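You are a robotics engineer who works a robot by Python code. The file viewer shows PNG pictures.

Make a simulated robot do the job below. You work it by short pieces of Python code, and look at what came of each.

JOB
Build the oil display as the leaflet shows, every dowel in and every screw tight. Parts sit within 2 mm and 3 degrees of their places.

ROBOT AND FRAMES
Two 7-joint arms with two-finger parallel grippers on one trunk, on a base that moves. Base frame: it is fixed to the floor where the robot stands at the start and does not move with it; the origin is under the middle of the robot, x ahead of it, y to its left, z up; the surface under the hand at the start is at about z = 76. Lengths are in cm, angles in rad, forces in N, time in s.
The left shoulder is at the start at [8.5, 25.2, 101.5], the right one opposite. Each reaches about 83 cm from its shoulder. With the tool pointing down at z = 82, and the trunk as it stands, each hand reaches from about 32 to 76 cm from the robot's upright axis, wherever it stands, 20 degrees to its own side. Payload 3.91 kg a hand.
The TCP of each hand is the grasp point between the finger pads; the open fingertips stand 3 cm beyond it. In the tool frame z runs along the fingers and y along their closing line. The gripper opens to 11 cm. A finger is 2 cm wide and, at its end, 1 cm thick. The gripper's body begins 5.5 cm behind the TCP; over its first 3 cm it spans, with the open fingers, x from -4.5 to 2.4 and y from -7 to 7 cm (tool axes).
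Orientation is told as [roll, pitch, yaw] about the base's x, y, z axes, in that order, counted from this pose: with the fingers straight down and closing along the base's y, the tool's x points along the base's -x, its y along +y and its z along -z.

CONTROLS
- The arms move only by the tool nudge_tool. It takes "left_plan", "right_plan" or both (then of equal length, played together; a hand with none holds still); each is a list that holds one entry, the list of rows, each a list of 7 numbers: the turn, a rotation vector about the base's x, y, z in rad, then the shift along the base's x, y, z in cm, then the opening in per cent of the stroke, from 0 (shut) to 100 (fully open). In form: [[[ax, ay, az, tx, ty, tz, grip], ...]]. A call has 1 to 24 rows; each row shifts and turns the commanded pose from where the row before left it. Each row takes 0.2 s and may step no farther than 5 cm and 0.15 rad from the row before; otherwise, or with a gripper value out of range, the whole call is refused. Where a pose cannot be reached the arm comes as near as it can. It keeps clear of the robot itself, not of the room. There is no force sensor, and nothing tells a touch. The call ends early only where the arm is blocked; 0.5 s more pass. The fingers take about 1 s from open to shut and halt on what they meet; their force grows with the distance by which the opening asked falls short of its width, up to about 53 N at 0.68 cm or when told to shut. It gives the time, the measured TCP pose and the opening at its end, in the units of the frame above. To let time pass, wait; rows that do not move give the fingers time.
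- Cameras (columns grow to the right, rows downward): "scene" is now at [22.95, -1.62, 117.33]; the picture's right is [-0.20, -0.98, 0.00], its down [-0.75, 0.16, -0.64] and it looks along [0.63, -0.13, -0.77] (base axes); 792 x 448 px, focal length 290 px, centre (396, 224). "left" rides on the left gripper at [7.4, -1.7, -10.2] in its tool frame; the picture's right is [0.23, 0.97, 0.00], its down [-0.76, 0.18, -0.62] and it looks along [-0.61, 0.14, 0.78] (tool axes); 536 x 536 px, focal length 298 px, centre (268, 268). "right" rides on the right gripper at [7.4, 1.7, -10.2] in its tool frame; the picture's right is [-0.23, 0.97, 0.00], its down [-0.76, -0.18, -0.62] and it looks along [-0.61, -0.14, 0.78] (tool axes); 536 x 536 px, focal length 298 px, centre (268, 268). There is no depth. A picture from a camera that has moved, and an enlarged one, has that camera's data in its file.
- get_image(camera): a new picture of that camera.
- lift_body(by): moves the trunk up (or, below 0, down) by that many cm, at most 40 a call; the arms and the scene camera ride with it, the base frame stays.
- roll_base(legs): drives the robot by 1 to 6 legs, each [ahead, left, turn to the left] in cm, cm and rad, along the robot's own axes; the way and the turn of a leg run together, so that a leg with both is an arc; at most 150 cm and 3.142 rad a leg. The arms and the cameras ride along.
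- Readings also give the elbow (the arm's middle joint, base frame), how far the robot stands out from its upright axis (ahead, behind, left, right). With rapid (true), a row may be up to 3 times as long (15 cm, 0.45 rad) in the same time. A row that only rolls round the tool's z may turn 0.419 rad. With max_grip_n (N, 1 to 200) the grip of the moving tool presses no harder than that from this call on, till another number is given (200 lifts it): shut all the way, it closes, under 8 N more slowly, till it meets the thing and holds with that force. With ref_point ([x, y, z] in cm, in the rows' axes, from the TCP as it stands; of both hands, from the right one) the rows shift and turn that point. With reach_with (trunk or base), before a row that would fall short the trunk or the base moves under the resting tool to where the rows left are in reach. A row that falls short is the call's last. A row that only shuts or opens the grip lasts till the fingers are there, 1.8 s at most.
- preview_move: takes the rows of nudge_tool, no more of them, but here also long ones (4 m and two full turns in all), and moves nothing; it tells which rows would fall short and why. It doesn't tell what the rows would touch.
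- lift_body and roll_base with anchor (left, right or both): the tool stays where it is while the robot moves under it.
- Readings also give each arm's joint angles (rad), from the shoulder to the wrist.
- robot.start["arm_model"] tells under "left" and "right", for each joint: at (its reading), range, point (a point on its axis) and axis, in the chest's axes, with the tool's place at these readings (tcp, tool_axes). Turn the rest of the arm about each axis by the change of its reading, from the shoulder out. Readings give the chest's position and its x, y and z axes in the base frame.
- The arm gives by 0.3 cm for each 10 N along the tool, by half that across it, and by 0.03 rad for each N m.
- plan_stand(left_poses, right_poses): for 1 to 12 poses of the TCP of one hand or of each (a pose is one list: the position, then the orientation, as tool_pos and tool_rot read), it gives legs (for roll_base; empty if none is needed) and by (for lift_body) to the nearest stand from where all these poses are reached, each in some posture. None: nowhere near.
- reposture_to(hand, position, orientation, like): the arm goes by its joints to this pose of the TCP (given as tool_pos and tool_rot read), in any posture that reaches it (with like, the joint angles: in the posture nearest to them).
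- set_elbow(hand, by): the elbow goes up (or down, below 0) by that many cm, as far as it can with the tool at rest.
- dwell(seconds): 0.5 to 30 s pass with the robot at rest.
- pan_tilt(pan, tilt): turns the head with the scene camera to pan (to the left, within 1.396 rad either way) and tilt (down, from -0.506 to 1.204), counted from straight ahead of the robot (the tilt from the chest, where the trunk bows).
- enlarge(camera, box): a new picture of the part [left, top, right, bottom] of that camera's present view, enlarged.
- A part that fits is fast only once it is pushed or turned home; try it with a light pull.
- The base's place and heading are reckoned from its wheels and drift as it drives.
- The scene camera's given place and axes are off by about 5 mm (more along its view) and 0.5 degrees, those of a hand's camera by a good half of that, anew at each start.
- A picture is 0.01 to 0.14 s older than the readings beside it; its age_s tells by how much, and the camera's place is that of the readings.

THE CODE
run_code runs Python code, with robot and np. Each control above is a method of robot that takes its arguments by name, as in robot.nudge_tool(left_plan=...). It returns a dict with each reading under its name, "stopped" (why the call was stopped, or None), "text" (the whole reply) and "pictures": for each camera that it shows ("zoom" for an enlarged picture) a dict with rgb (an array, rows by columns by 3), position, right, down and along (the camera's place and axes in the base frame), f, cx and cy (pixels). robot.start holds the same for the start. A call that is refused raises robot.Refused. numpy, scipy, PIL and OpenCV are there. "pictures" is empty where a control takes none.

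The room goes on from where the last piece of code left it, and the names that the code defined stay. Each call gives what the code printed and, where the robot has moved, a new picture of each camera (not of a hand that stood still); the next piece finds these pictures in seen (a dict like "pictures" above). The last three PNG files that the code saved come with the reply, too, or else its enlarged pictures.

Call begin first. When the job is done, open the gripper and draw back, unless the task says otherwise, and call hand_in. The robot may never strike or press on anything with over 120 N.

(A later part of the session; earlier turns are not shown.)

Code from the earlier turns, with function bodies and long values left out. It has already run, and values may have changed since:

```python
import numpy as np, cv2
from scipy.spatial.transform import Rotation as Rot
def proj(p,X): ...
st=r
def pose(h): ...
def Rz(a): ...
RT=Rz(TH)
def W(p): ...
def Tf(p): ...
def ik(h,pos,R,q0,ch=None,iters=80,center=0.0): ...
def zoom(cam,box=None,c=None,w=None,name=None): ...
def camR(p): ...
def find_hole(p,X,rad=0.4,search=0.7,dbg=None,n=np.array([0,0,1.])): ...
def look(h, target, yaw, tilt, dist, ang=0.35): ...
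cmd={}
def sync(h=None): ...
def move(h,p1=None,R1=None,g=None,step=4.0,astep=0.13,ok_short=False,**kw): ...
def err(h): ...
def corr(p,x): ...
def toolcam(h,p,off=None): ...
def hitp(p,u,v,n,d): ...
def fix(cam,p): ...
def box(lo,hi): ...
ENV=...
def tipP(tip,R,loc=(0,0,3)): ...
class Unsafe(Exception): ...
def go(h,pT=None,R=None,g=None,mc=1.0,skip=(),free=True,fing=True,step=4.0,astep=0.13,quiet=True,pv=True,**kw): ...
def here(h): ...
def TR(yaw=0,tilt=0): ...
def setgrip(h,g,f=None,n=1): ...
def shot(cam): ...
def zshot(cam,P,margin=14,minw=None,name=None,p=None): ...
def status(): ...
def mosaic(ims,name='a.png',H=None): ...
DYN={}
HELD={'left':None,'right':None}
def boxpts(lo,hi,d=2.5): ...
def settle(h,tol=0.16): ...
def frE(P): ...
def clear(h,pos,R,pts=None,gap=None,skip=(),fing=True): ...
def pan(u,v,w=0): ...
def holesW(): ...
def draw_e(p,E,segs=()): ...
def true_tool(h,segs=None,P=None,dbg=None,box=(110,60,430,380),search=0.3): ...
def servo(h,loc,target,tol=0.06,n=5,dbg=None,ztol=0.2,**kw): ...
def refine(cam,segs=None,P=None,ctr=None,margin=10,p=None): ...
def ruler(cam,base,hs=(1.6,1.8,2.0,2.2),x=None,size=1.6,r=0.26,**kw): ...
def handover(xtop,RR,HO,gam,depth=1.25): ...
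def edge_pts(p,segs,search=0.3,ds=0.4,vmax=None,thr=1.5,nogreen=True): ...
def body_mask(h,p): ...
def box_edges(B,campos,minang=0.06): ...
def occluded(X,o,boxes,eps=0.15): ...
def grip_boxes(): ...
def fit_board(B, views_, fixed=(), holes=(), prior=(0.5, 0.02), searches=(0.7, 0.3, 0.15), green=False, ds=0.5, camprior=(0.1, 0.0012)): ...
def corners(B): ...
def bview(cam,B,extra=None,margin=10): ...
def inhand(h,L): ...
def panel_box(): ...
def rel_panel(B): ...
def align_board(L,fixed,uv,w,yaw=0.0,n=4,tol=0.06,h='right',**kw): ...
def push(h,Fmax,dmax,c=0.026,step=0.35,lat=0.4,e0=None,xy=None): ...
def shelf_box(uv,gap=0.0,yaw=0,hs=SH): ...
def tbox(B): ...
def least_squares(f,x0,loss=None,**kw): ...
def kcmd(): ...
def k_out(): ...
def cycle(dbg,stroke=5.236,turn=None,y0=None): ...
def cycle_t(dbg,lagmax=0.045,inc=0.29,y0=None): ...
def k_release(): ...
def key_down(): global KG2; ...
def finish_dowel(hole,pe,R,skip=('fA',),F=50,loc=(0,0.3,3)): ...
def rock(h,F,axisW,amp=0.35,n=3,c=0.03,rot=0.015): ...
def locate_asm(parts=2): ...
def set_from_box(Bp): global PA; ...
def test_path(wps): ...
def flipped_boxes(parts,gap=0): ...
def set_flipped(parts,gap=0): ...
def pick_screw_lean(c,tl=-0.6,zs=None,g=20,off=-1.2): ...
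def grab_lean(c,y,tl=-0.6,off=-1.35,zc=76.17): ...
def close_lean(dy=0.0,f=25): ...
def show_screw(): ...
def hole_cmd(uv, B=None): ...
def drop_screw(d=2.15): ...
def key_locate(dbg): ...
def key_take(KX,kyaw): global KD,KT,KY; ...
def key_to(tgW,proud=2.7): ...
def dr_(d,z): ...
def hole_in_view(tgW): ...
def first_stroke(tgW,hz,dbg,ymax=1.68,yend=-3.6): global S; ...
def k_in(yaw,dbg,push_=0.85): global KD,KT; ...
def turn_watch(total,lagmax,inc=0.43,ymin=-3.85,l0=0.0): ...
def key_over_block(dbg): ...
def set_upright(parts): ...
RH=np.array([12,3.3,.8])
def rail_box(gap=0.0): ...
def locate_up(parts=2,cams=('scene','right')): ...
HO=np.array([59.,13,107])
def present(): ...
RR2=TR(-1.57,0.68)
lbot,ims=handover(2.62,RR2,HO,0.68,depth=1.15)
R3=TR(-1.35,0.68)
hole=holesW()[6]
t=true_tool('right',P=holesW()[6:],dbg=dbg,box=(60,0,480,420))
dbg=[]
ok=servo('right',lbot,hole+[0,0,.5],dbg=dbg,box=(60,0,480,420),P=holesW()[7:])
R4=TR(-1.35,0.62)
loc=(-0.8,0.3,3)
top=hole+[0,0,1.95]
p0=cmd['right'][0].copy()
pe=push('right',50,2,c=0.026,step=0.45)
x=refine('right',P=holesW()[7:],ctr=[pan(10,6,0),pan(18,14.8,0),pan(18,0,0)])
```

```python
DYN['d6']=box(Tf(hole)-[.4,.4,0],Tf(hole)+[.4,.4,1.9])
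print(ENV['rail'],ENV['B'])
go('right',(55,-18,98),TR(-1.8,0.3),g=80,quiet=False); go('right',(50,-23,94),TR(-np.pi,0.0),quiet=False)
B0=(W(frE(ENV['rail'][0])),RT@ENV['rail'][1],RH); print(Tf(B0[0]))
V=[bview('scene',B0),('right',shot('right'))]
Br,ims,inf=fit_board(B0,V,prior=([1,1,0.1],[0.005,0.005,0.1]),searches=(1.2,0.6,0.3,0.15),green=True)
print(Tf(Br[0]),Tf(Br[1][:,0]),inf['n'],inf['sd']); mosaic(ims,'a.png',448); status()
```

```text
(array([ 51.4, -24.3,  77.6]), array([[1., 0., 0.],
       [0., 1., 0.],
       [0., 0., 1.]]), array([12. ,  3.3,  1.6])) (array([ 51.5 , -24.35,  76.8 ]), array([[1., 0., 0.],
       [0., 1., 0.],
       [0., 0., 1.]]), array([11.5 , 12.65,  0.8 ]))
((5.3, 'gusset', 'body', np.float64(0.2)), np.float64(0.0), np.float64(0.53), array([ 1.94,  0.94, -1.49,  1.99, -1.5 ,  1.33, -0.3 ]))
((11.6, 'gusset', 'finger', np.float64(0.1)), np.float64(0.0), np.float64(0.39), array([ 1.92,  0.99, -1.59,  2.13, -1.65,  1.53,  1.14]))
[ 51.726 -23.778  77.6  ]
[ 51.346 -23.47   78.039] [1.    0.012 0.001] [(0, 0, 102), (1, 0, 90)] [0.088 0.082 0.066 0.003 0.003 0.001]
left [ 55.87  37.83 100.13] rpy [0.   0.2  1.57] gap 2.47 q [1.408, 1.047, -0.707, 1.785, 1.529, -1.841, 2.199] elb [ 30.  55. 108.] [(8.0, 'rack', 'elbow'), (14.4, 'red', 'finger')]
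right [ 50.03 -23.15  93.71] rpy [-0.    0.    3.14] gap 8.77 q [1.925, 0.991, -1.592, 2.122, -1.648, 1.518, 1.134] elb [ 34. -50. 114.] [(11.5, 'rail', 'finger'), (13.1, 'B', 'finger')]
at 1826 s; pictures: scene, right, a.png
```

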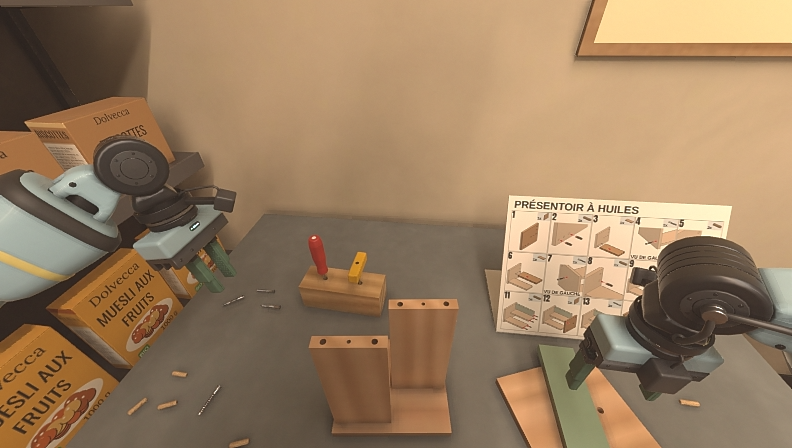

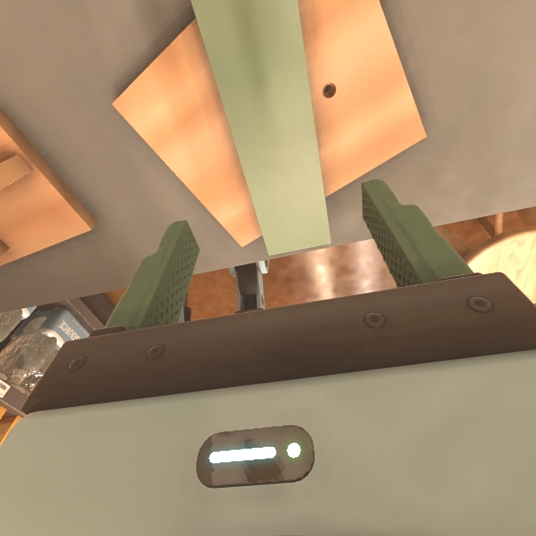

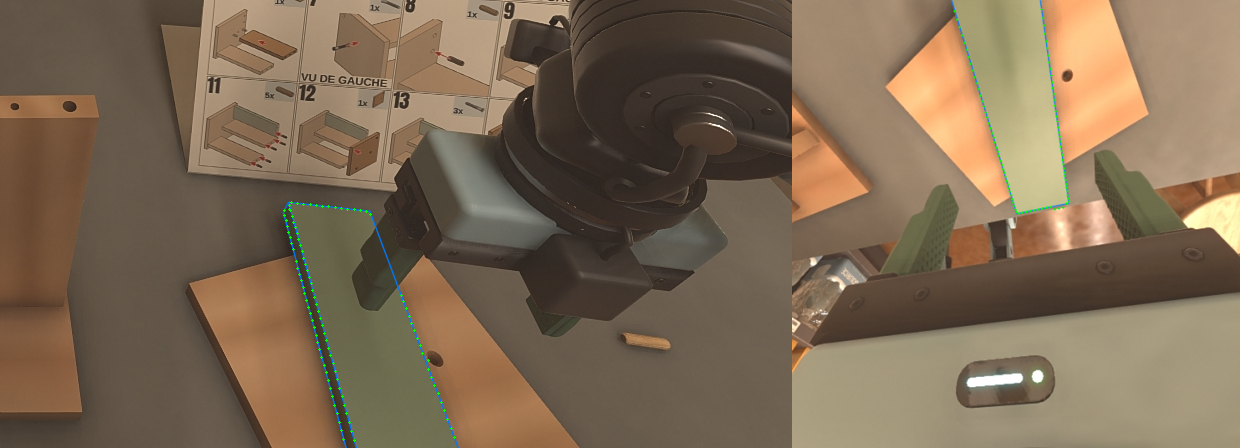

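```python
B0=(W((51.35,-23.47,78.5)),RT@Rz(0.012),RH)
Br,ims,inf=fit_board(B0,V,prior=([1,1,0.1],[0.005,0.005,0.1]),searches=(0.8,0.3,0.15),green=True)
print(Tf(Br[0]),Tf(Br[1][:,0]),inf['n'],inf['sd'])
ya=np.arctan2(*Tf(Br[1][:,0])[[1,0]]); Br=(W(np.r_[Tf(Br[0])[:2],78.52]),RT@Rz(ya),RH)
def take_board(h,Bs,yaw,skip,f=45,g0=100):
    c=Tf(Bs[0]); z=c[2]+2.5
    go(h,[c[0],c[1],z+5],TR(yaw),g=g0); go(h,[c[0],c[1],z+2],skip=skip); settle(h); go(h,[c[0],c[1],z],skip=skip,step=1.2); g=setgrip(h,0,f=f); print('gap',g); assert abs(g-2*Bs[2][1])<0.25
    HELD[h]=boxpts([-12,-Bs[2][1],1.7],[12,Bs[2][1],3.3]); go(h,[c[0],c[1],z+4],skip=skip+('held',),step=1.5)
take_board('right',Br,ya-np.pi,('rail','fB'),g0=82)
ENV.pop('rail')
go('right',(50,-22,96),quiet=False)
p,R=pose('right'); z=zshot('scene',[p+R@[-12,y_,2.5] for y_ in(-3.3,3.3)],margin=10,name='a.png'); status()
```

```text
[ 51.319 -23.453  78.431] [1.    0.012 0.002] [(0, 0, 103), (1, 0, 92)] [0.088 0.082 0.065 0.003 0.003 0.001]
gap 6.58
((6.9, 'B', 'held', np.float64(0.25)), np.float64(0.0), np.float64(0.39), array([ 1.96,  0.96, -1.57,  2.12, -1.6 ,  1.56,  1.15]))
left [ 55.87  37.83 100.09] rpy [0.   0.2  1.57] gap 2.47 q [1.41, 1.047, -0.705, 1.785, 1.529, -1.843, 2.201] elb [ 30.  55. 108.] [(7.9, 'rack', 'elbow'), (14.4, 'red', 'finger')]
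right [ 49.92 -22.02  96.05] rpy [-0.   -0.   -3.13] gap 6.58 q [1.972, 0.963, -1.573, 2.128, -1.592, 1.559, 1.148] elb [ 35. -49. 116.] [(9.6, 'gusset', 'held'), (12.6, 'leaf', 'held')]
at 1833 s; pictures: scene, right, a.png
```

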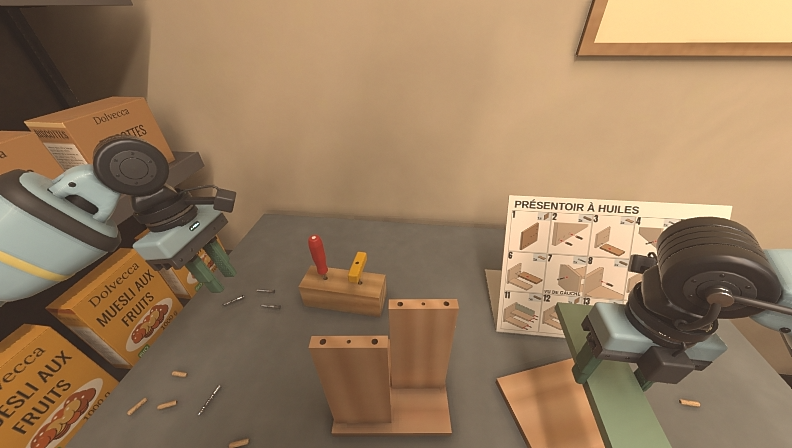

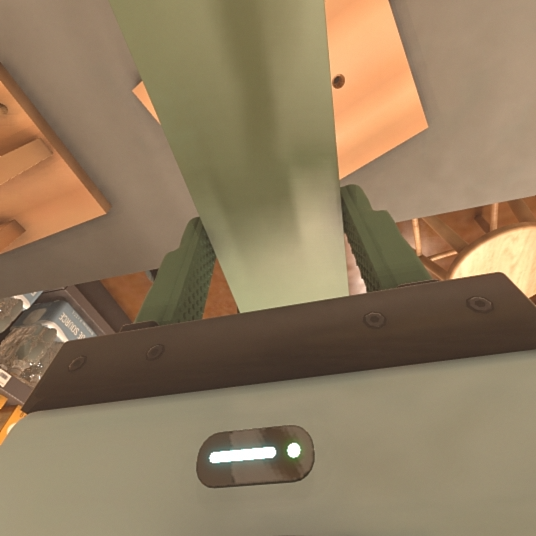

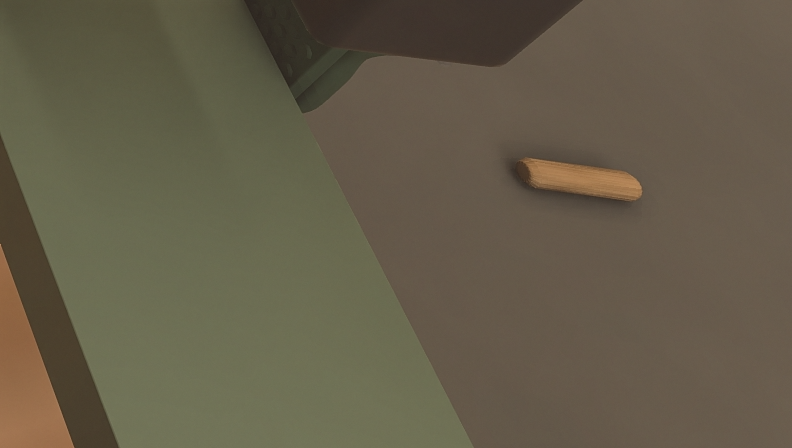

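```python
go('right',(50,-22,101),TR(-2.4,0.5),quiet=False); go('right',(54,-16,98),TR(-1.7,1.2),quiet=False)
RGR=TR(-1.57,np.pi/2); BO=np.array([57,-6.5,95.])
go('right',Tf(tipP(W(BO),RGR,(0,0,2.5))),RGR,quiet=False)
p,R=pose('right'); B0=(p+R@[0,0,2.5],R.copy(),RH)
for yaw in (0,np.pi):
    for pp in ((57,-6.5,111),(57,-6.5,102),(55.2,0.4,97)):
        q,e,m,pts=ik('left',W(pp),TR(yaw),[2.2,.35,-1.6,1.4,1.8,-1.6,0.9+yaw*.6],center=0.2); print(yaw,pp,q.round(2),round(e,2),round(m,2),clear('left',W(pp),TR(yaw),pts,gap=4)[:2])
z=zshot('scene',[B0[0]+B0[1]@[12,y_,0] for y_ in(-3.3,3.3)],margin=10,name='a.png'); status()
```

```text
((9.2, 'gusset', 'held', np.float64(0.33)), np.float64(0.0), np.float64(0.16), array([ 1.96,  1.25, -1.47,  2.36, -1.72,  1.16,  0.39]))
((8.0, 'B', 'held', np.float64(1.0)), np.float64(0.0), np.float64(0.57), array([ 1.5 ,  1.16, -1.32,  1.95, -0.7 ,  0.69, -1.29]))
((4.4, 's2', 'held', np.float64(1.0)), np.float64(0.0), np.float64(0.9), array([ 1.23,  0.81, -1.12,  1.61, -0.4 ,  0.87, -1.73]))
0 (57, -6.5, 111) [ 2.35 -0.07 -1.64  1.19  1.93 -1.62  1.25] 0.0 0.33 [(6.9, 's2', 'finger'), (15.4, 's1', 'finger')]
0 (57, -6.5, 102) [ 2.18 -0.05 -1.68  1.28  1.78 -1.52  1.31] 0.0 0.36 [(2.7, 's2', 'finger'), (12.5, 's1', 'body')]
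0 (55.2, 0.4, 97) [ 2.11  0.18 -1.72  1.58  1.68 -1.44  1.39] 0.0 0.56 [(0.4, 's2', 'finger'), (5.8, 's1', 'body')]
3.141592653589793 (57, -6.5, 111) [ 2.89 -0.4  -2.57  1.08  2.86 -1.32  3.  ] 27.51 0.0 [(6.9, 's2', 'finger'), (15.4, 's1', 'finger')]
3.141592653589793 (57, -6.5, 102) [ 2.82 -0.4  -2.57  1.23  2.86 -1.04  3.  ] 28.8 0.0 [(2.7, 's2', 'finger'), (11.4, 's1', 'body')]
3.141592653589793 (55.2, 0.4, 97) [ 2.87 -0.4  -2.57  1.56  2.86 -0.75  3.  ] 30.81 0.0 [(0.4, 's2', 'finger'), (3.8, 's1', 'body')]
left [ 55.87  37.83 100.13] rpy [0.   0.2  1.57] gap 2.47 q [1.408, 1.047, -0.707, 1.785, 1.529, -1.841, 2.201] elb [ 30.  55. 108.] [(7.9, 'rack', 'elbow'), (14.4, 'red', 'finger')]
right [57.03 -9.12 94.95] rpy [ 0.83  1.57 -0.74] gap 6.58 q [1.23, 0.819, -1.115, 1.621, -0.408, 0.859, -1.721] elb [ 32. -46. 100.] [(4.5, 's2', 'held'), (6.4, 'B', 'held')]
at 1838 s; pictures: scene, right, a.png
```

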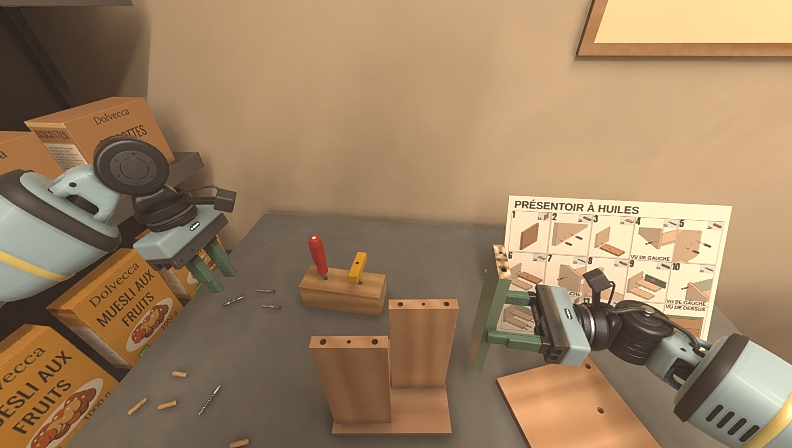

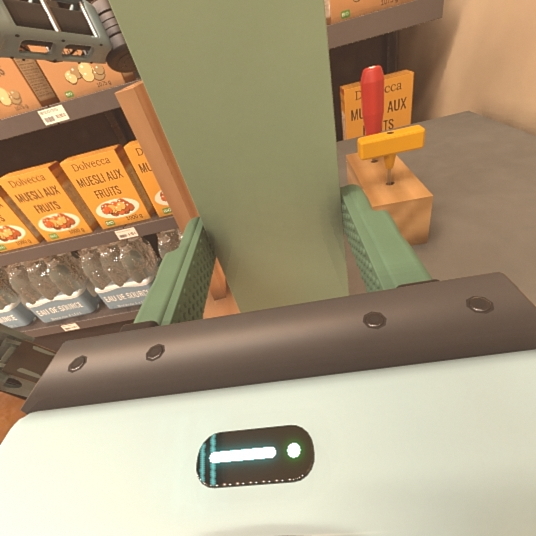

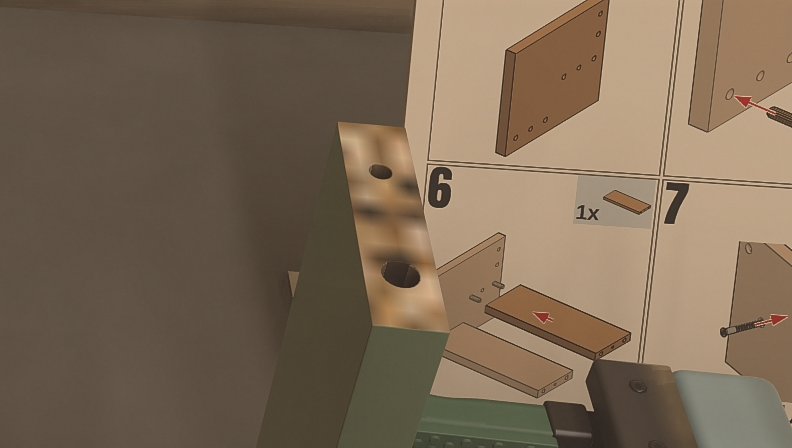

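```python
FX=[panel_box(),shelf_box((3.2,0)),shelf_box((12.8,5.6))]
go('left',(56,22,112),TR(0.9,0.1),g=36,quiet=False); go('left',(57,4,113),TR(0,0),quiet=False)
V=[bview('scene',B0,corners(panel_box()),margin=5),('left',shot('left'))]
Bs,ims,inf=fit_board(B0,V,fixed=FX,prior=(0.4,0.02),green=True)
print(Tf(Bs[0]),inf['n'],inf['sd'],inf['dx']); mosaic(ims,'a.png',448)
zc=corr(z,inf['camx'][0]); n=Bs[1][:,0]
for uv_ in((401,274),(380,172),(372,326),(448,331),(338,122),(405,127)): print((Bs[1].T@(hitp(zc,*uv_,n,n@Bs[0]+12)-Bs[0])).round(2))
```

```text
((9.0, 'rack', 'elbow', np.float64(0.14)), np.float64(0.01), np.float64(0.0), array([ 1.96,  0.68, -1.07,  1.73,  1.73, -2.01,  2.01]))
((8.5, 's2', 'finger', np.float64(1.0)), np.float64(0.0), np.float64(0.16), array([ 2.18,  0.22, -1.35,  1.47,  1.73, -1.85,  1.29]))
[56.996 -6.599 95.083] [(0, 0, 169), (0, 1, 59), (0, 2, 146), (0, 3, 138), (1, 0, 124), (1, 1, 83), (1, 2, 117), (1, 3, 146)] [0.01  0.01  0.025 0.001 0.001 0.001] [-0.043  0.02   0.138  0.003 -0.001 -0.01 ]
[12.   -1.62 -0.06]
[12.    1.67 -0.02]
[12.   -3.26  0.75]
[12.   -3.17 -0.81]
[12.    3.34  0.75]
[12.    3.38 -0.81]
at 1842 s; pictures: scene, right, left, a.png
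```

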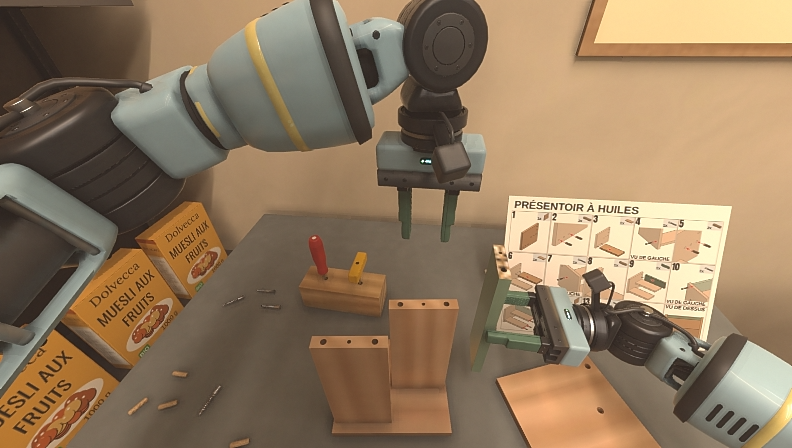

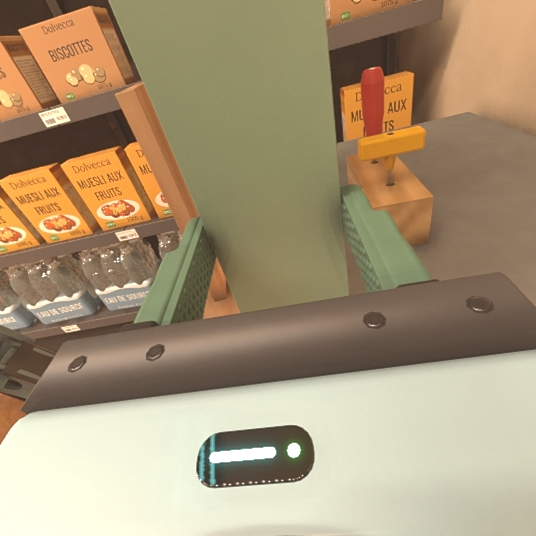

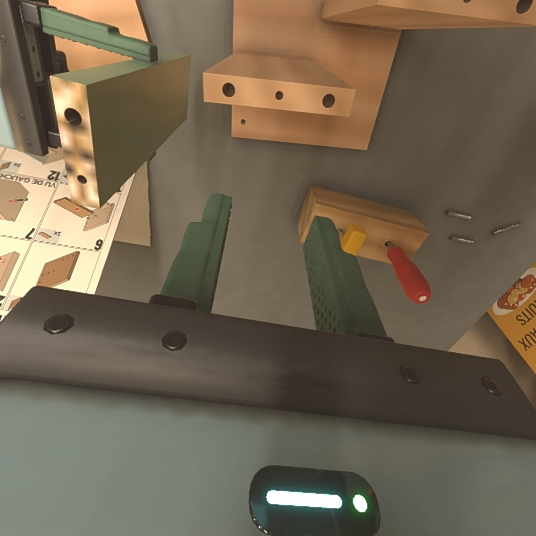

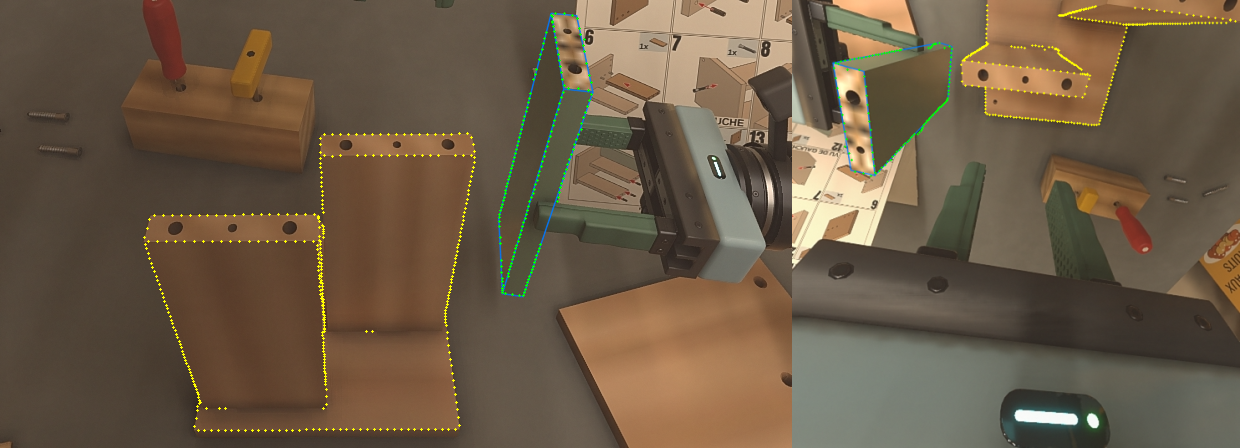

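```python
def rail_box(gap=0.0): return shelf_box((16.4,11.05),gap,np.pi/2,RH)
deep=4.5; top=Bs[0]+Bs[1][:,0]*12-Bs[1][:,1]*1.0; zt=-Bs[1][:,0]; yt=Bs[1][:,2]*np.sign(Bs[1][:,2]@RT[:,1]); Rr=np.c_[np.cross(yt,zt),yt,zt]
go('left',Tf(top-zt*4.5),Rr,g=36,quiet=False); go('left',Tf(top+zt*(deep-1)),step=2.5,quiet=False); settle('left'); go('left',Tf(top+zt*deep),step=1)
g=setgrip('left',0,f=200); print('gap',g,err('right'),err('left')); assert 1.3<g<1.7
setgrip('right',85); HELD['right']=None; go('right',here('right')+[0,-9,0])
p,R=cmd['left']; M=np.c_[zt,Bs[1][:,1],np.cross(zt,Bs[1][:,1])]; LR=(R.T@(Bs[0]-p),R.T@M,RH); print(LR[0])
HELD['left']=LR[0]+boxpts(-RH,RH)@LR[1].T
tgt=pan(16.4,11,3)
for yaw,tilt,dist in [(-1.43,1.3,30),(-1.43,1.45,30),(-1.7,1.3,30),(-1.2,1.3,30)]:
    pl,Rl=look('right',tgt,yaw,tilt,dist); q,e,m,pts=ik('right',pl,Rl,st['right_joint angles']); print(yaw,tilt,Tf(pl).round(1),round(e,2),round(m,2),clear('right',pl,Rl,pts,gap=9)[:2])
```

```text
((7.3, 's2', 'finger', np.float64(0.75)), np.float64(0.0), np.float64(0.25), array([ 2.23, -0.06, -1.44,  1.22,  1.75, -1.76,  1.31]))
((2.6, 's2', 'finger', np.float64(1.0)), np.float64(0.0), np.float64(0.36), array([ 2.1 , -0.04, -1.52,  1.31,  1.66, -1.64,  1.35]))
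gap 1.58 (array([ 0.09, -0.16,  0.05]), array([ 0.007,  0.001, -0.006])) (array([-0.01, -0.05,  0.08]), array([ 0.001, -0.   ,  0.004]))
[-1.038  0.021  7.507]
-1.43 1.3 [ 59.2 -16.   88.3] 0.0 0.82 [(5.4, 'gusset', 'body'), (5.4, 'leaf', 'body')]
-1.43 1.45 [ 59.3 -16.9  85.8] 0.0 0.69 [(3.4, 'leaf', 'body'), (4.3, 'B', 'body')]
-1.7 1.3 [ 54.7 -15.6  88.3] 0.0 0.79 [(7.8, 'B', 'body'), (9.4, 'table', 'body')]
-1.2 1.3 [ 63.  -15.4  88.3] 0.0 0.41 [(0.2, 'gusset', 'body'), (0.3, 'leaf', 'body')]
at 1847 s; pictures: scene, right, left
```

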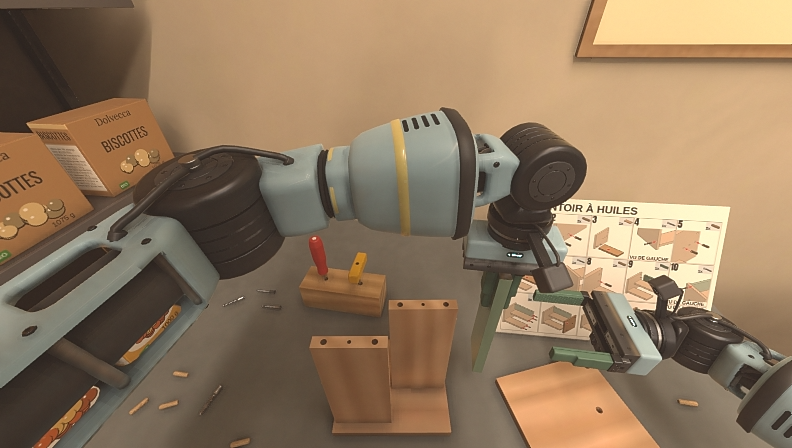

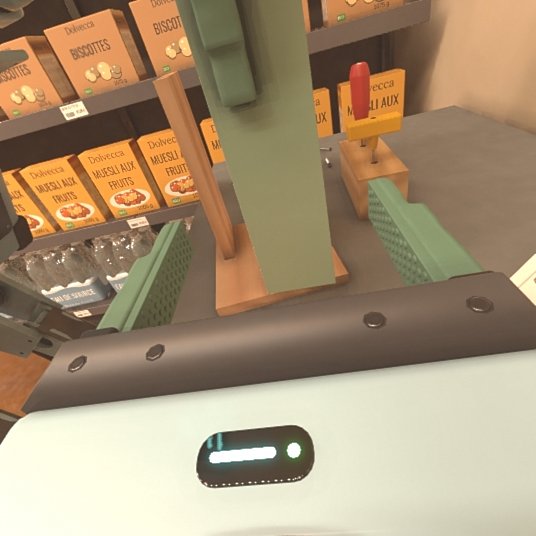

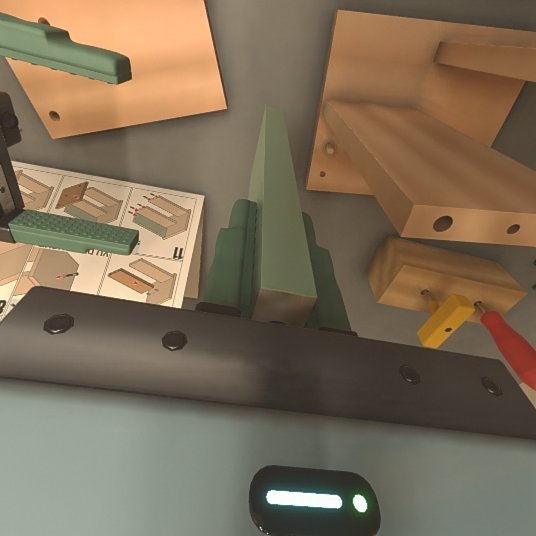

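```python
pl,Rl=look('right',tgt,-1.5,1.3,30); go('right',Tf(pl),Rl,g=100,quiet=False)
Rt=rail_box(3.2); Rl_=Rt[1]@LR[1].T
if Tf(Rl_[:,1])[1]<0: print('flip'); Rl_=Rt[1]@np.diag([1,-1,-1])@LR[1].T
go('left',Tf(Rt[0]-Rl_@LR[0])+[1.0,-2,0.5],Rl_,quiet=False,skip=('hd6',)); go('left',Tf(Rt[0]-Rl_@LR[0]),Rl_,quiet=False,skip=('hd6',),mc=0.8)
kw=dict(h='left',cams=('right','left','scene'),green=True)
LR,Bs,ims=align_board(LR,FX,(16.4,11.05),2.9,yaw=np.pi/2,n=2,prior=(0.5,0.02),**kw)
LR,Bs,ims=align_board(LR,FX,(16.4,11.05),2.25,yaw=np.pi/2,n=5,**kw)
print(LR[0],rel_panel(Bs)); mosaic(ims,'a.png',448)
```

```text
((5.9, 'leaf', 'body', np.float64(1.0)), np.float64(0.0), np.float64(0.94), array([ 1.29,  0.86, -1.21,  1.43, -0.59,  1.07, -1.7 ]))
((2.1, 's2', 'finger', np.float64(0.5)), np.float64(0.0), np.float64(0.4), array([ 2.07,  0.09, -1.55,  1.38,  1.63, -1.61,  1.43]))
((1.4, 's2', 'held', np.float64(1.0)), np.float64(0.0), np.float64(0.41), array([ 2.05,  0.17, -1.56,  1.48,  1.63, -1.59,  1.46]))
 align [-0.05   0.223 -0.421] [0.006 0.002 0.001] [0.011 0.011 0.02 ]
 align [-0.087 -0.019  0.024] [-0.  0. -0.] [0.011 0.011 0.02 ]
 align [-0.184  0.013 -0.689] [ 0.     0.008 -0.022] [0.011 0.011 0.021]
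 align [ 0.373 -0.128  0.239] [ 0.003 -0.019  0.009] [0.012 0.014 0.029]
 align [-0.258  0.104 -0.12 ] [-0.     0.01   0.007] [0.01  0.011 0.02 ]
 align [ 0.014  0.007 -0.062] [ 0.002 -0.004  0.007] [0.011 0.012 0.023]
[-0.981 -0.171  7.492] (array([16.386, 11.043,  2.312]), array([ 0.002, -0.004,  1.564]))
at 1852 s; pictures: scene, right, left, a.png
```

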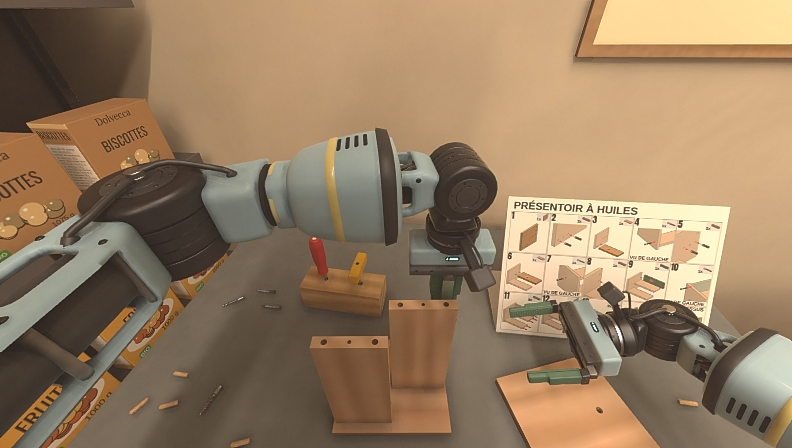

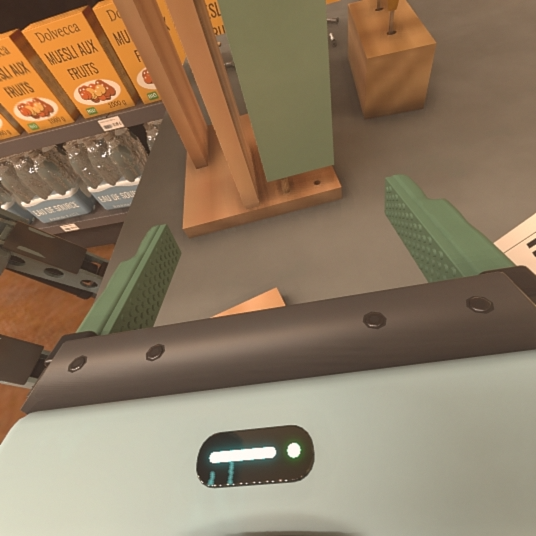

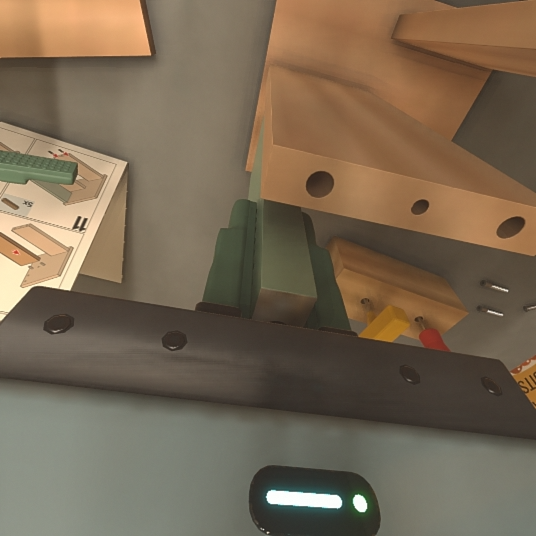

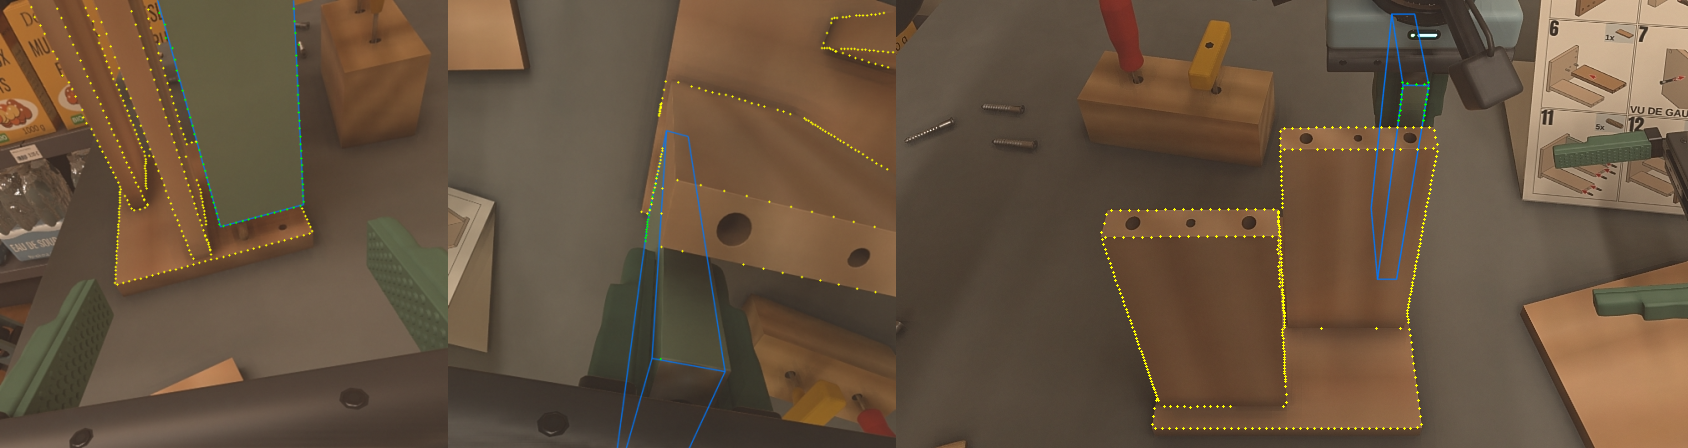

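```python
def fit_cam(cam,z,boxes,holes=(),occ=(),searches=(0.5,0.25,0.12),prior=(0.3,0.006),green=False,ds=0.4):
    x=np.zeros(6); gb=grip_boxes(); bm=None if cam=='scene' else body_mask(cam,z)
    for sr in searches:
        pc=corr(z,x); o=pc['position']
        oc=list(boxes)+list(occ)+[b for b in gb if (np.abs(b[1].T@(o-b[0]))>b[2]+1).any()]; E=[]
        for b in boxes:
            segs=[(b[0]+b[1]@s0,b[0]+b[1]@s1) for s0,s1 in box_edges(b,o)]; segs=[s for s in segs if min(s[0][2],s[1][2])>76.6 or abs(s[0][2]-s[1][2])>3]
            E+=[e for e in edge_pts(pc,segs,search=sr,ds=ds,vmax=bm,nogreen=not green) if not occluded(e[1],o,oc)]
        Hs=[(X,f[0]) for X in holes if not occluded(X+[0,0,.02],o,oc) for f in[find_hole(pc,X,search=0.5)] if f is not None and 0.72<f[2]<1.15]
        EX=np.array([e[1] for e in E]);EU=np.array([e[2] for e in E]);EN=np.array([e[3] for e in E]);ES=np.array([e[4] for e in E])
        def f(x):
            q=corr(z,x); r=[((proj(q,EX)-EU)*EN).sum(1)*ES/0.03]
            for X,uv in Hs: r.append((proj(q,X)-uv)*((X-q['position'])@q['along'])/q['f']/0.01)
            return np.concatenate(r+[x[:3]/prior[0],x[3:]/prior[1]])
        s=least_squares(f,x,loss='cauchy' if sr<0.4 else 'soft_l1'); x=s.x
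    pc=corr(z,x); d=draw_e(pc,E)
    for X,uv in Hs: cv2.drawMarker(d,tuple(int(k) for k in uv),(0,255,0),cv2.MARKER_CROSS,8)
    return pc,d,(len(E),len(Hs),round(float(np.median(np.abs(s.fun[:len(E)]))*0.03),3))
def tool_from(h,pc,z):
    tc=toolcam(h,z); R=camR(pc)@camR(tc).T; return pc['position']-R@tc['position'],R
def top_holes(parts=2): return [pan(0,0,24),pan(6.4,0,24),pan(9.6,5.6,24),pan(16,5.6,24)]+([pan(16.4,9.4,24)] if parts>=3 else [])
uW=RT@PA[0][:,0]
move('left',cmd['left'][0]+[0,0,0.7]); go('left',Tf(cmd['left'][0]+uW*5),skip=('hd6',),mc=0.8,step=1.5)
zl=shot('left'); B0=inhand('left',LR)
V=[('left',zl),('right',fix('right',zoom('right',[90,0,450,360]))),bview('scene',B0,corners(FX[0]),margin=5)]
Bs,ims,inf=fit_board(B0,V,fixed=FX,green=True,prior=(0.5,0.02)); tp,tR=tool_from('left',corr(zl,inf['camx'][0]),zl)
LT=(tR.T@(Bs[0]-tp),tR.T@Bs[1],RH); print(LT[0],LT[1].round(4),inf['n'],inf['sd']); mosaic(ims,'a.png',448)
```

```text
[-1.073  0.009  7.452] [[ 0.004 -1.     0.002]
 [ 0.001 -0.002 -1.   ]
 [ 1.     0.004  0.001]] [(0, 0, 93), (0, 1, 74), (0, 2, 57), (0, 3, 137), (1, 0, 63), (1, 1, 51), (1, 2, 110), (1, 3, 109), (2, 0, 132), (2, 1, 60), (2, 2, 149), (2, 3, 140)] [0.01  0.008 0.02  0.001 0.001 0.001]
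at 1854 s; pictures: scene, left, a.png
```

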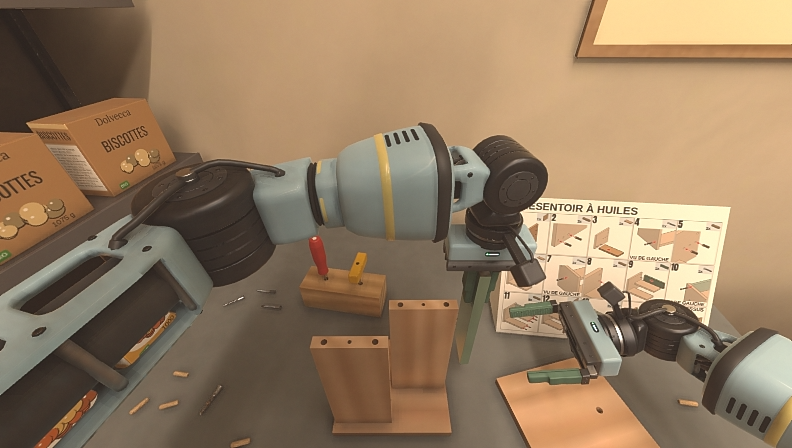

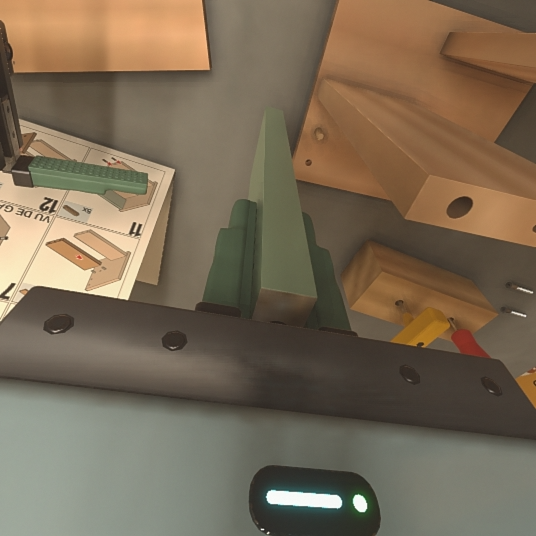

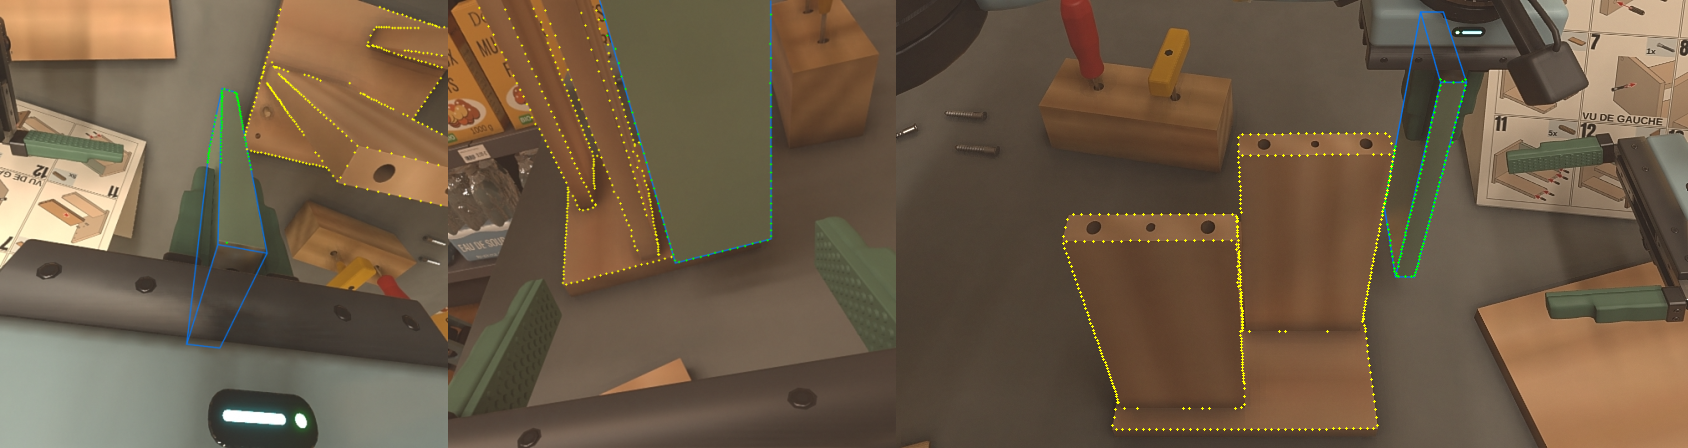

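```python
def rail_now(dbg=None):
    zl=shot('left'); tp,tR=pose('left'); pc,d,inf=fit_cam('left',zl,FX,holes=top_holes(),occ=[(tp+tR@LT[0],tR@LT[1],RH)])
    tp,tR=tool_from('left',pc,zl)
    if dbg is not None: dbg.append(d)
    return (tp+tR@LT[0],tR@LT[1],RH),inf
def align_rail(w,n=5,tol=0.05,dbg=None):
    for k in range(n):
        Bs,inf=rail_now(dbg); Rp=RT@PA[0]; b=Bs[0]+Bs[1][:,0]*12; Rt=rail_box()[1]
        dR=Rt@Bs[1].T; rv=Rot.from_matrix(dR).as_rotvec(); e=pan(16.4,11.05,w)-b; print(' align',(Rp.T@e).round(3),(Rp.T@rv).round(4),inf)
        if np.linalg.norm(e[:2])<tol and abs(e[2])<0.2 and np.abs(rv).max()<0.008 or k==n-1: break
        if np.linalg.norm(e[:2])>1.2 or np.abs(rv).max()>0.08: raise Unsafe('large')
        if np.abs(rv).max()<0.005: dR=np.eye(3)
        if abs(e[2])<0.15: e[2]=0
        if np.linalg.norm(e[:2])<0.25: e[:2]*=0.65
        p,R=cmd['left']; move('left',b+e+dR@(p-b),dR@R,step=1)
Rt=rail_box(2.9); Rl_=Rt[1]@LT[1].T
go('left',Tf(Rt[0]-Rl_@LT[0]),Rl_,skip=('hd6',),mc=0.8,step=1.5)
dbg=[]; align_rail(2.3,dbg=dbg)
zr=zshot('right',[pan(16.4,7,0),pan(16.4,14,3)],margin=4); mosaic([dbg[-1],zr['rgb']],'a.png',536)
```

```text
align [-0.123 -0.04  -0.77 ] [-0.001  0.013  0.006] (268, 2, 0.011)
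 align [-0.203  0.084 -0.081] [-0.001 -0.008  0.001] (274, 2, 0.016)
 align [-0.095  0.031 -0.027] [0.002 0.002 0.004] (240, 2, 0.019)
 align [ 0.032 -0.006  0.023] [0.001 0.002 0.003] (245, 2, 0.018)
at 1857 s; pictures: scene, left, a.png
```

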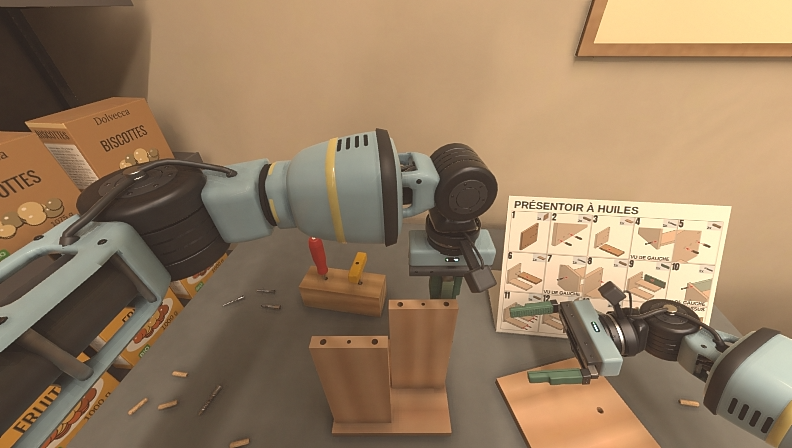

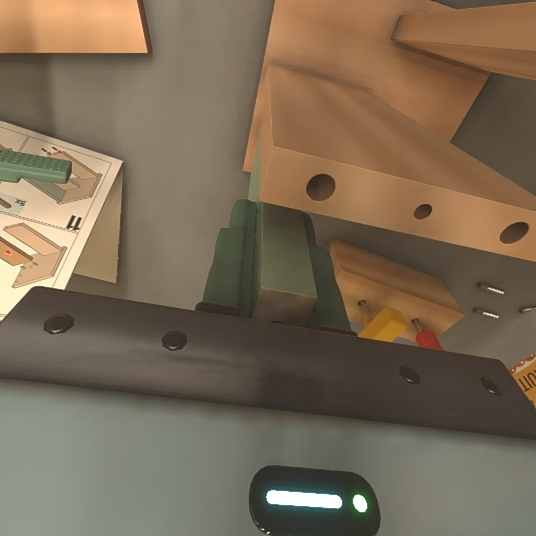

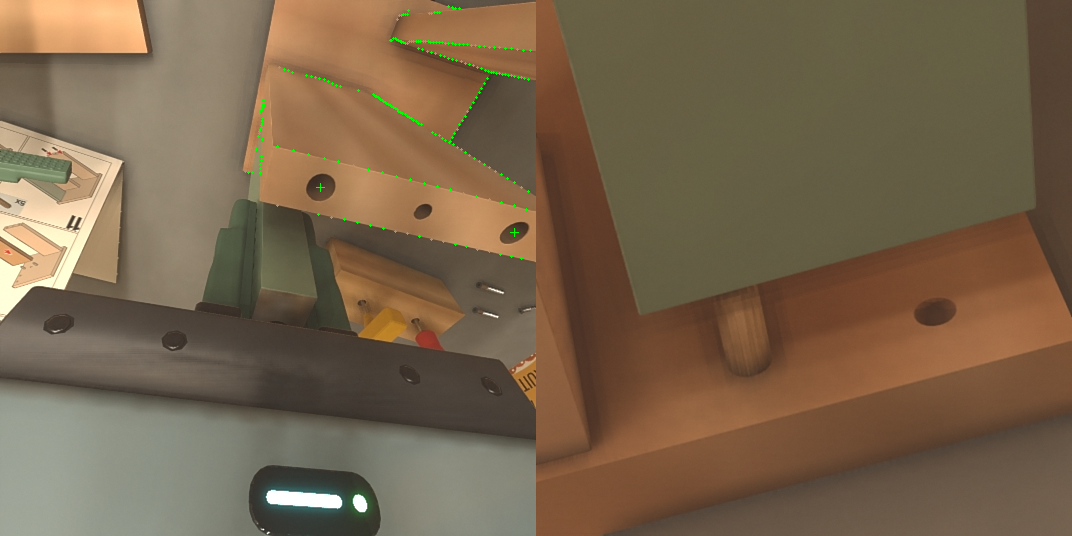

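```python
e0=0.5*W(err('left')[0]); xy=(pose('left')[0]+cmd['left'][0])/2
pe=push('left',25,1.4,c=0.03,e0=e0,xy=xy)
Bs,inf=rail_now(); print(rel_panel(Bs),inf,err('left'))
zr=zshot('right',[pan(16.4,7,0),pan(16.4,14,3)],margin=4,name='a.png')
```

```text
push (N,d,dx,dy) [(-2, 0.0, -0.01, -0.02), (1, 0.22, 0.05, -0.11), (9, 0.34, 0.07, 0.05), (13, 0.57, 0.02, -0.05), (19, 0.74, 0.0, -0.1), (24, 0.79, -0.03, -0.05)]
(array([16.206, 11.025,  1.15 ]), array([0.006, 0.019, 1.564])) (283, 1, 0.026) (array([-0.04, -0.07,  0.65]), array([-0.002, -0.003, -0.002]))
at 1860 s; pictures: scene, left, a.png
```

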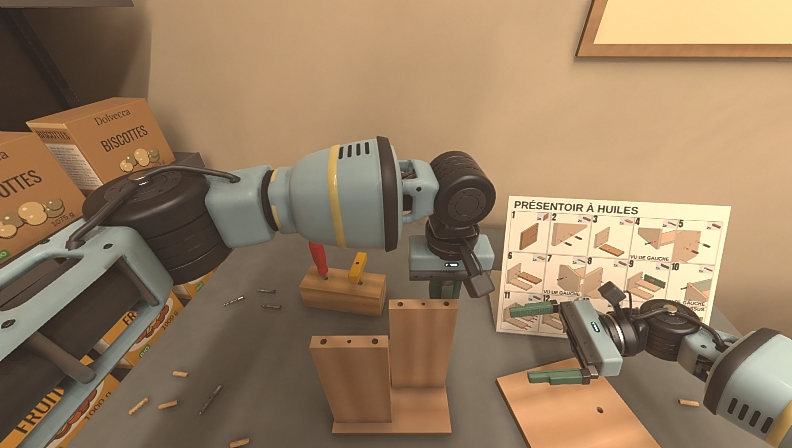

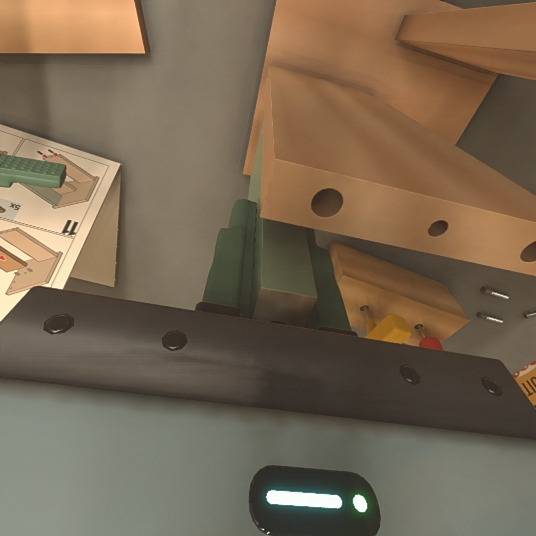

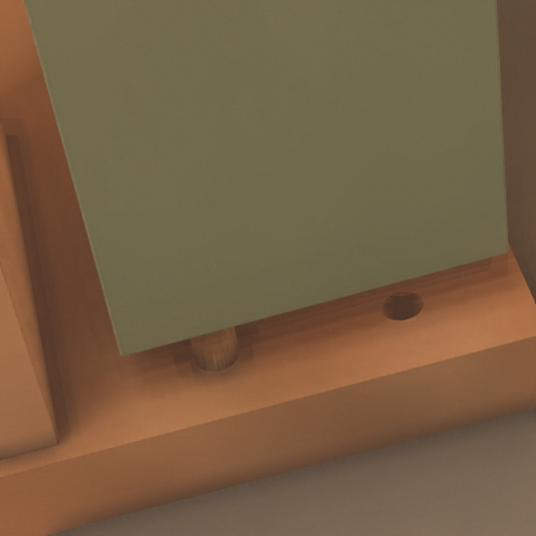

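```python
pe=push('left',80,1.9,c=0.03,e0=e0,xy=xy)
move('left',pe,step=0.5); print(err('left'))
zr=zshot('right',[pan(16.4,7,0),pan(16.4,14,3)],margin=4,name='a.png')
```

```text
push (N,d,dx,dy) [(24, 0.0, -0.03, -0.05), (29, 0.19, 0.15, -0.08), (36, 0.35, 0.03, -0.15), (40, 0.57, 0.02, -0.01), (47, 0.71, -0.03, 0.07), (53, 0.87, 0.02, 0.05), (63, 0.92, -0.01, -0.07), (72, 1.02, 0.05, -0.04), (74, 1.22, -0.0, -0.11), (81, 1.22, 0.01, -0.12)]
(array([ 0.03, -0.11, -0.08]), array([-0.004, -0.004, -0.003]))
at 1867 s; pictures: scene, left, a.png
```

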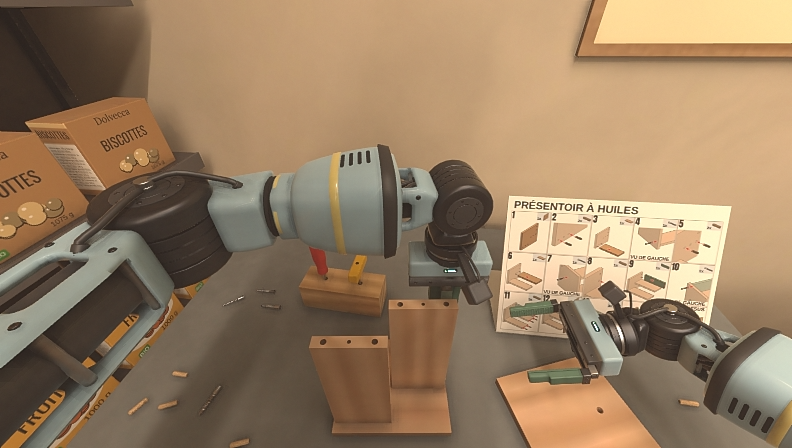

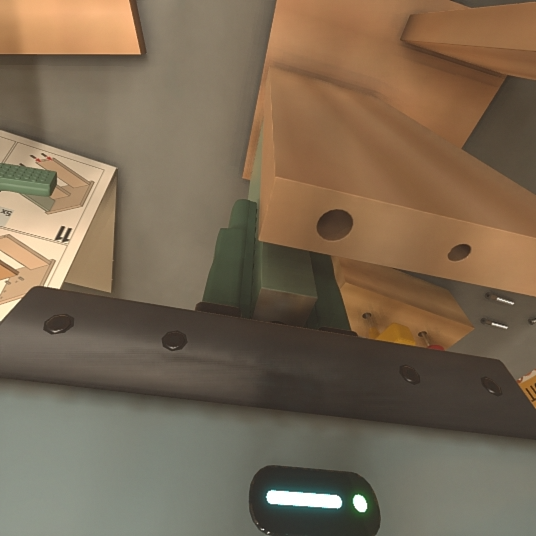

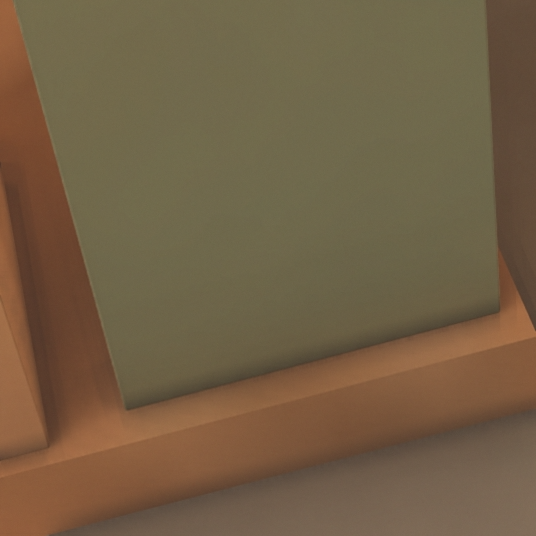

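```python
setgrip('left',30); HELD['left']=None; sync('left'); move('left',cmd['left'][0]+[0,0,11],step=2.5); DYN.pop('d6'); DYN['s3']=tbox(rail_box())
go('left',(62,12,112),TR(0.9,0.3),quiet=False)
ims=locate_up(2,cams=('scene','right','left')); set_upright(3); FX=[panel_box(),shelf_box((3.2,0)),shelf_box((12.8,5.6))]
B0=rail_box(0.1); V=[bview('scene',B0,corners(FX[0]),margin=5),('right',fix('right',zoom('right',[90,0,450,360]))),('left',shot('left'))]
Bs,ims,inf=fit_board(B0,V,fixed=FX,green=True,holes=top_holes(),prior=(0.3,0.02),searches=(0.4,0.2,0.12)); print(rel_panel(Bs),inf['sd']); mosaic(ims,'a.png',448)
```

```text
((4.2, 's3', 'finger', np.float64(0.17)), np.float64(0.0), np.float64(0.25), array([ 2.18,  0.42, -1.41,  1.3 ,  1.96, -1.76,  1.87]))
panel -1.4262 [45.38 15.42 77.72]
panel -1.4261 [45.4  15.42 77.72]
(array([16.483, 11.098,  0.067]), array([-0.   ,  0.004,  1.57 ])) [0.007 0.007 0.017 0.001 0.001 0.002]
at 1872 s; pictures: scene, left, a.png
```

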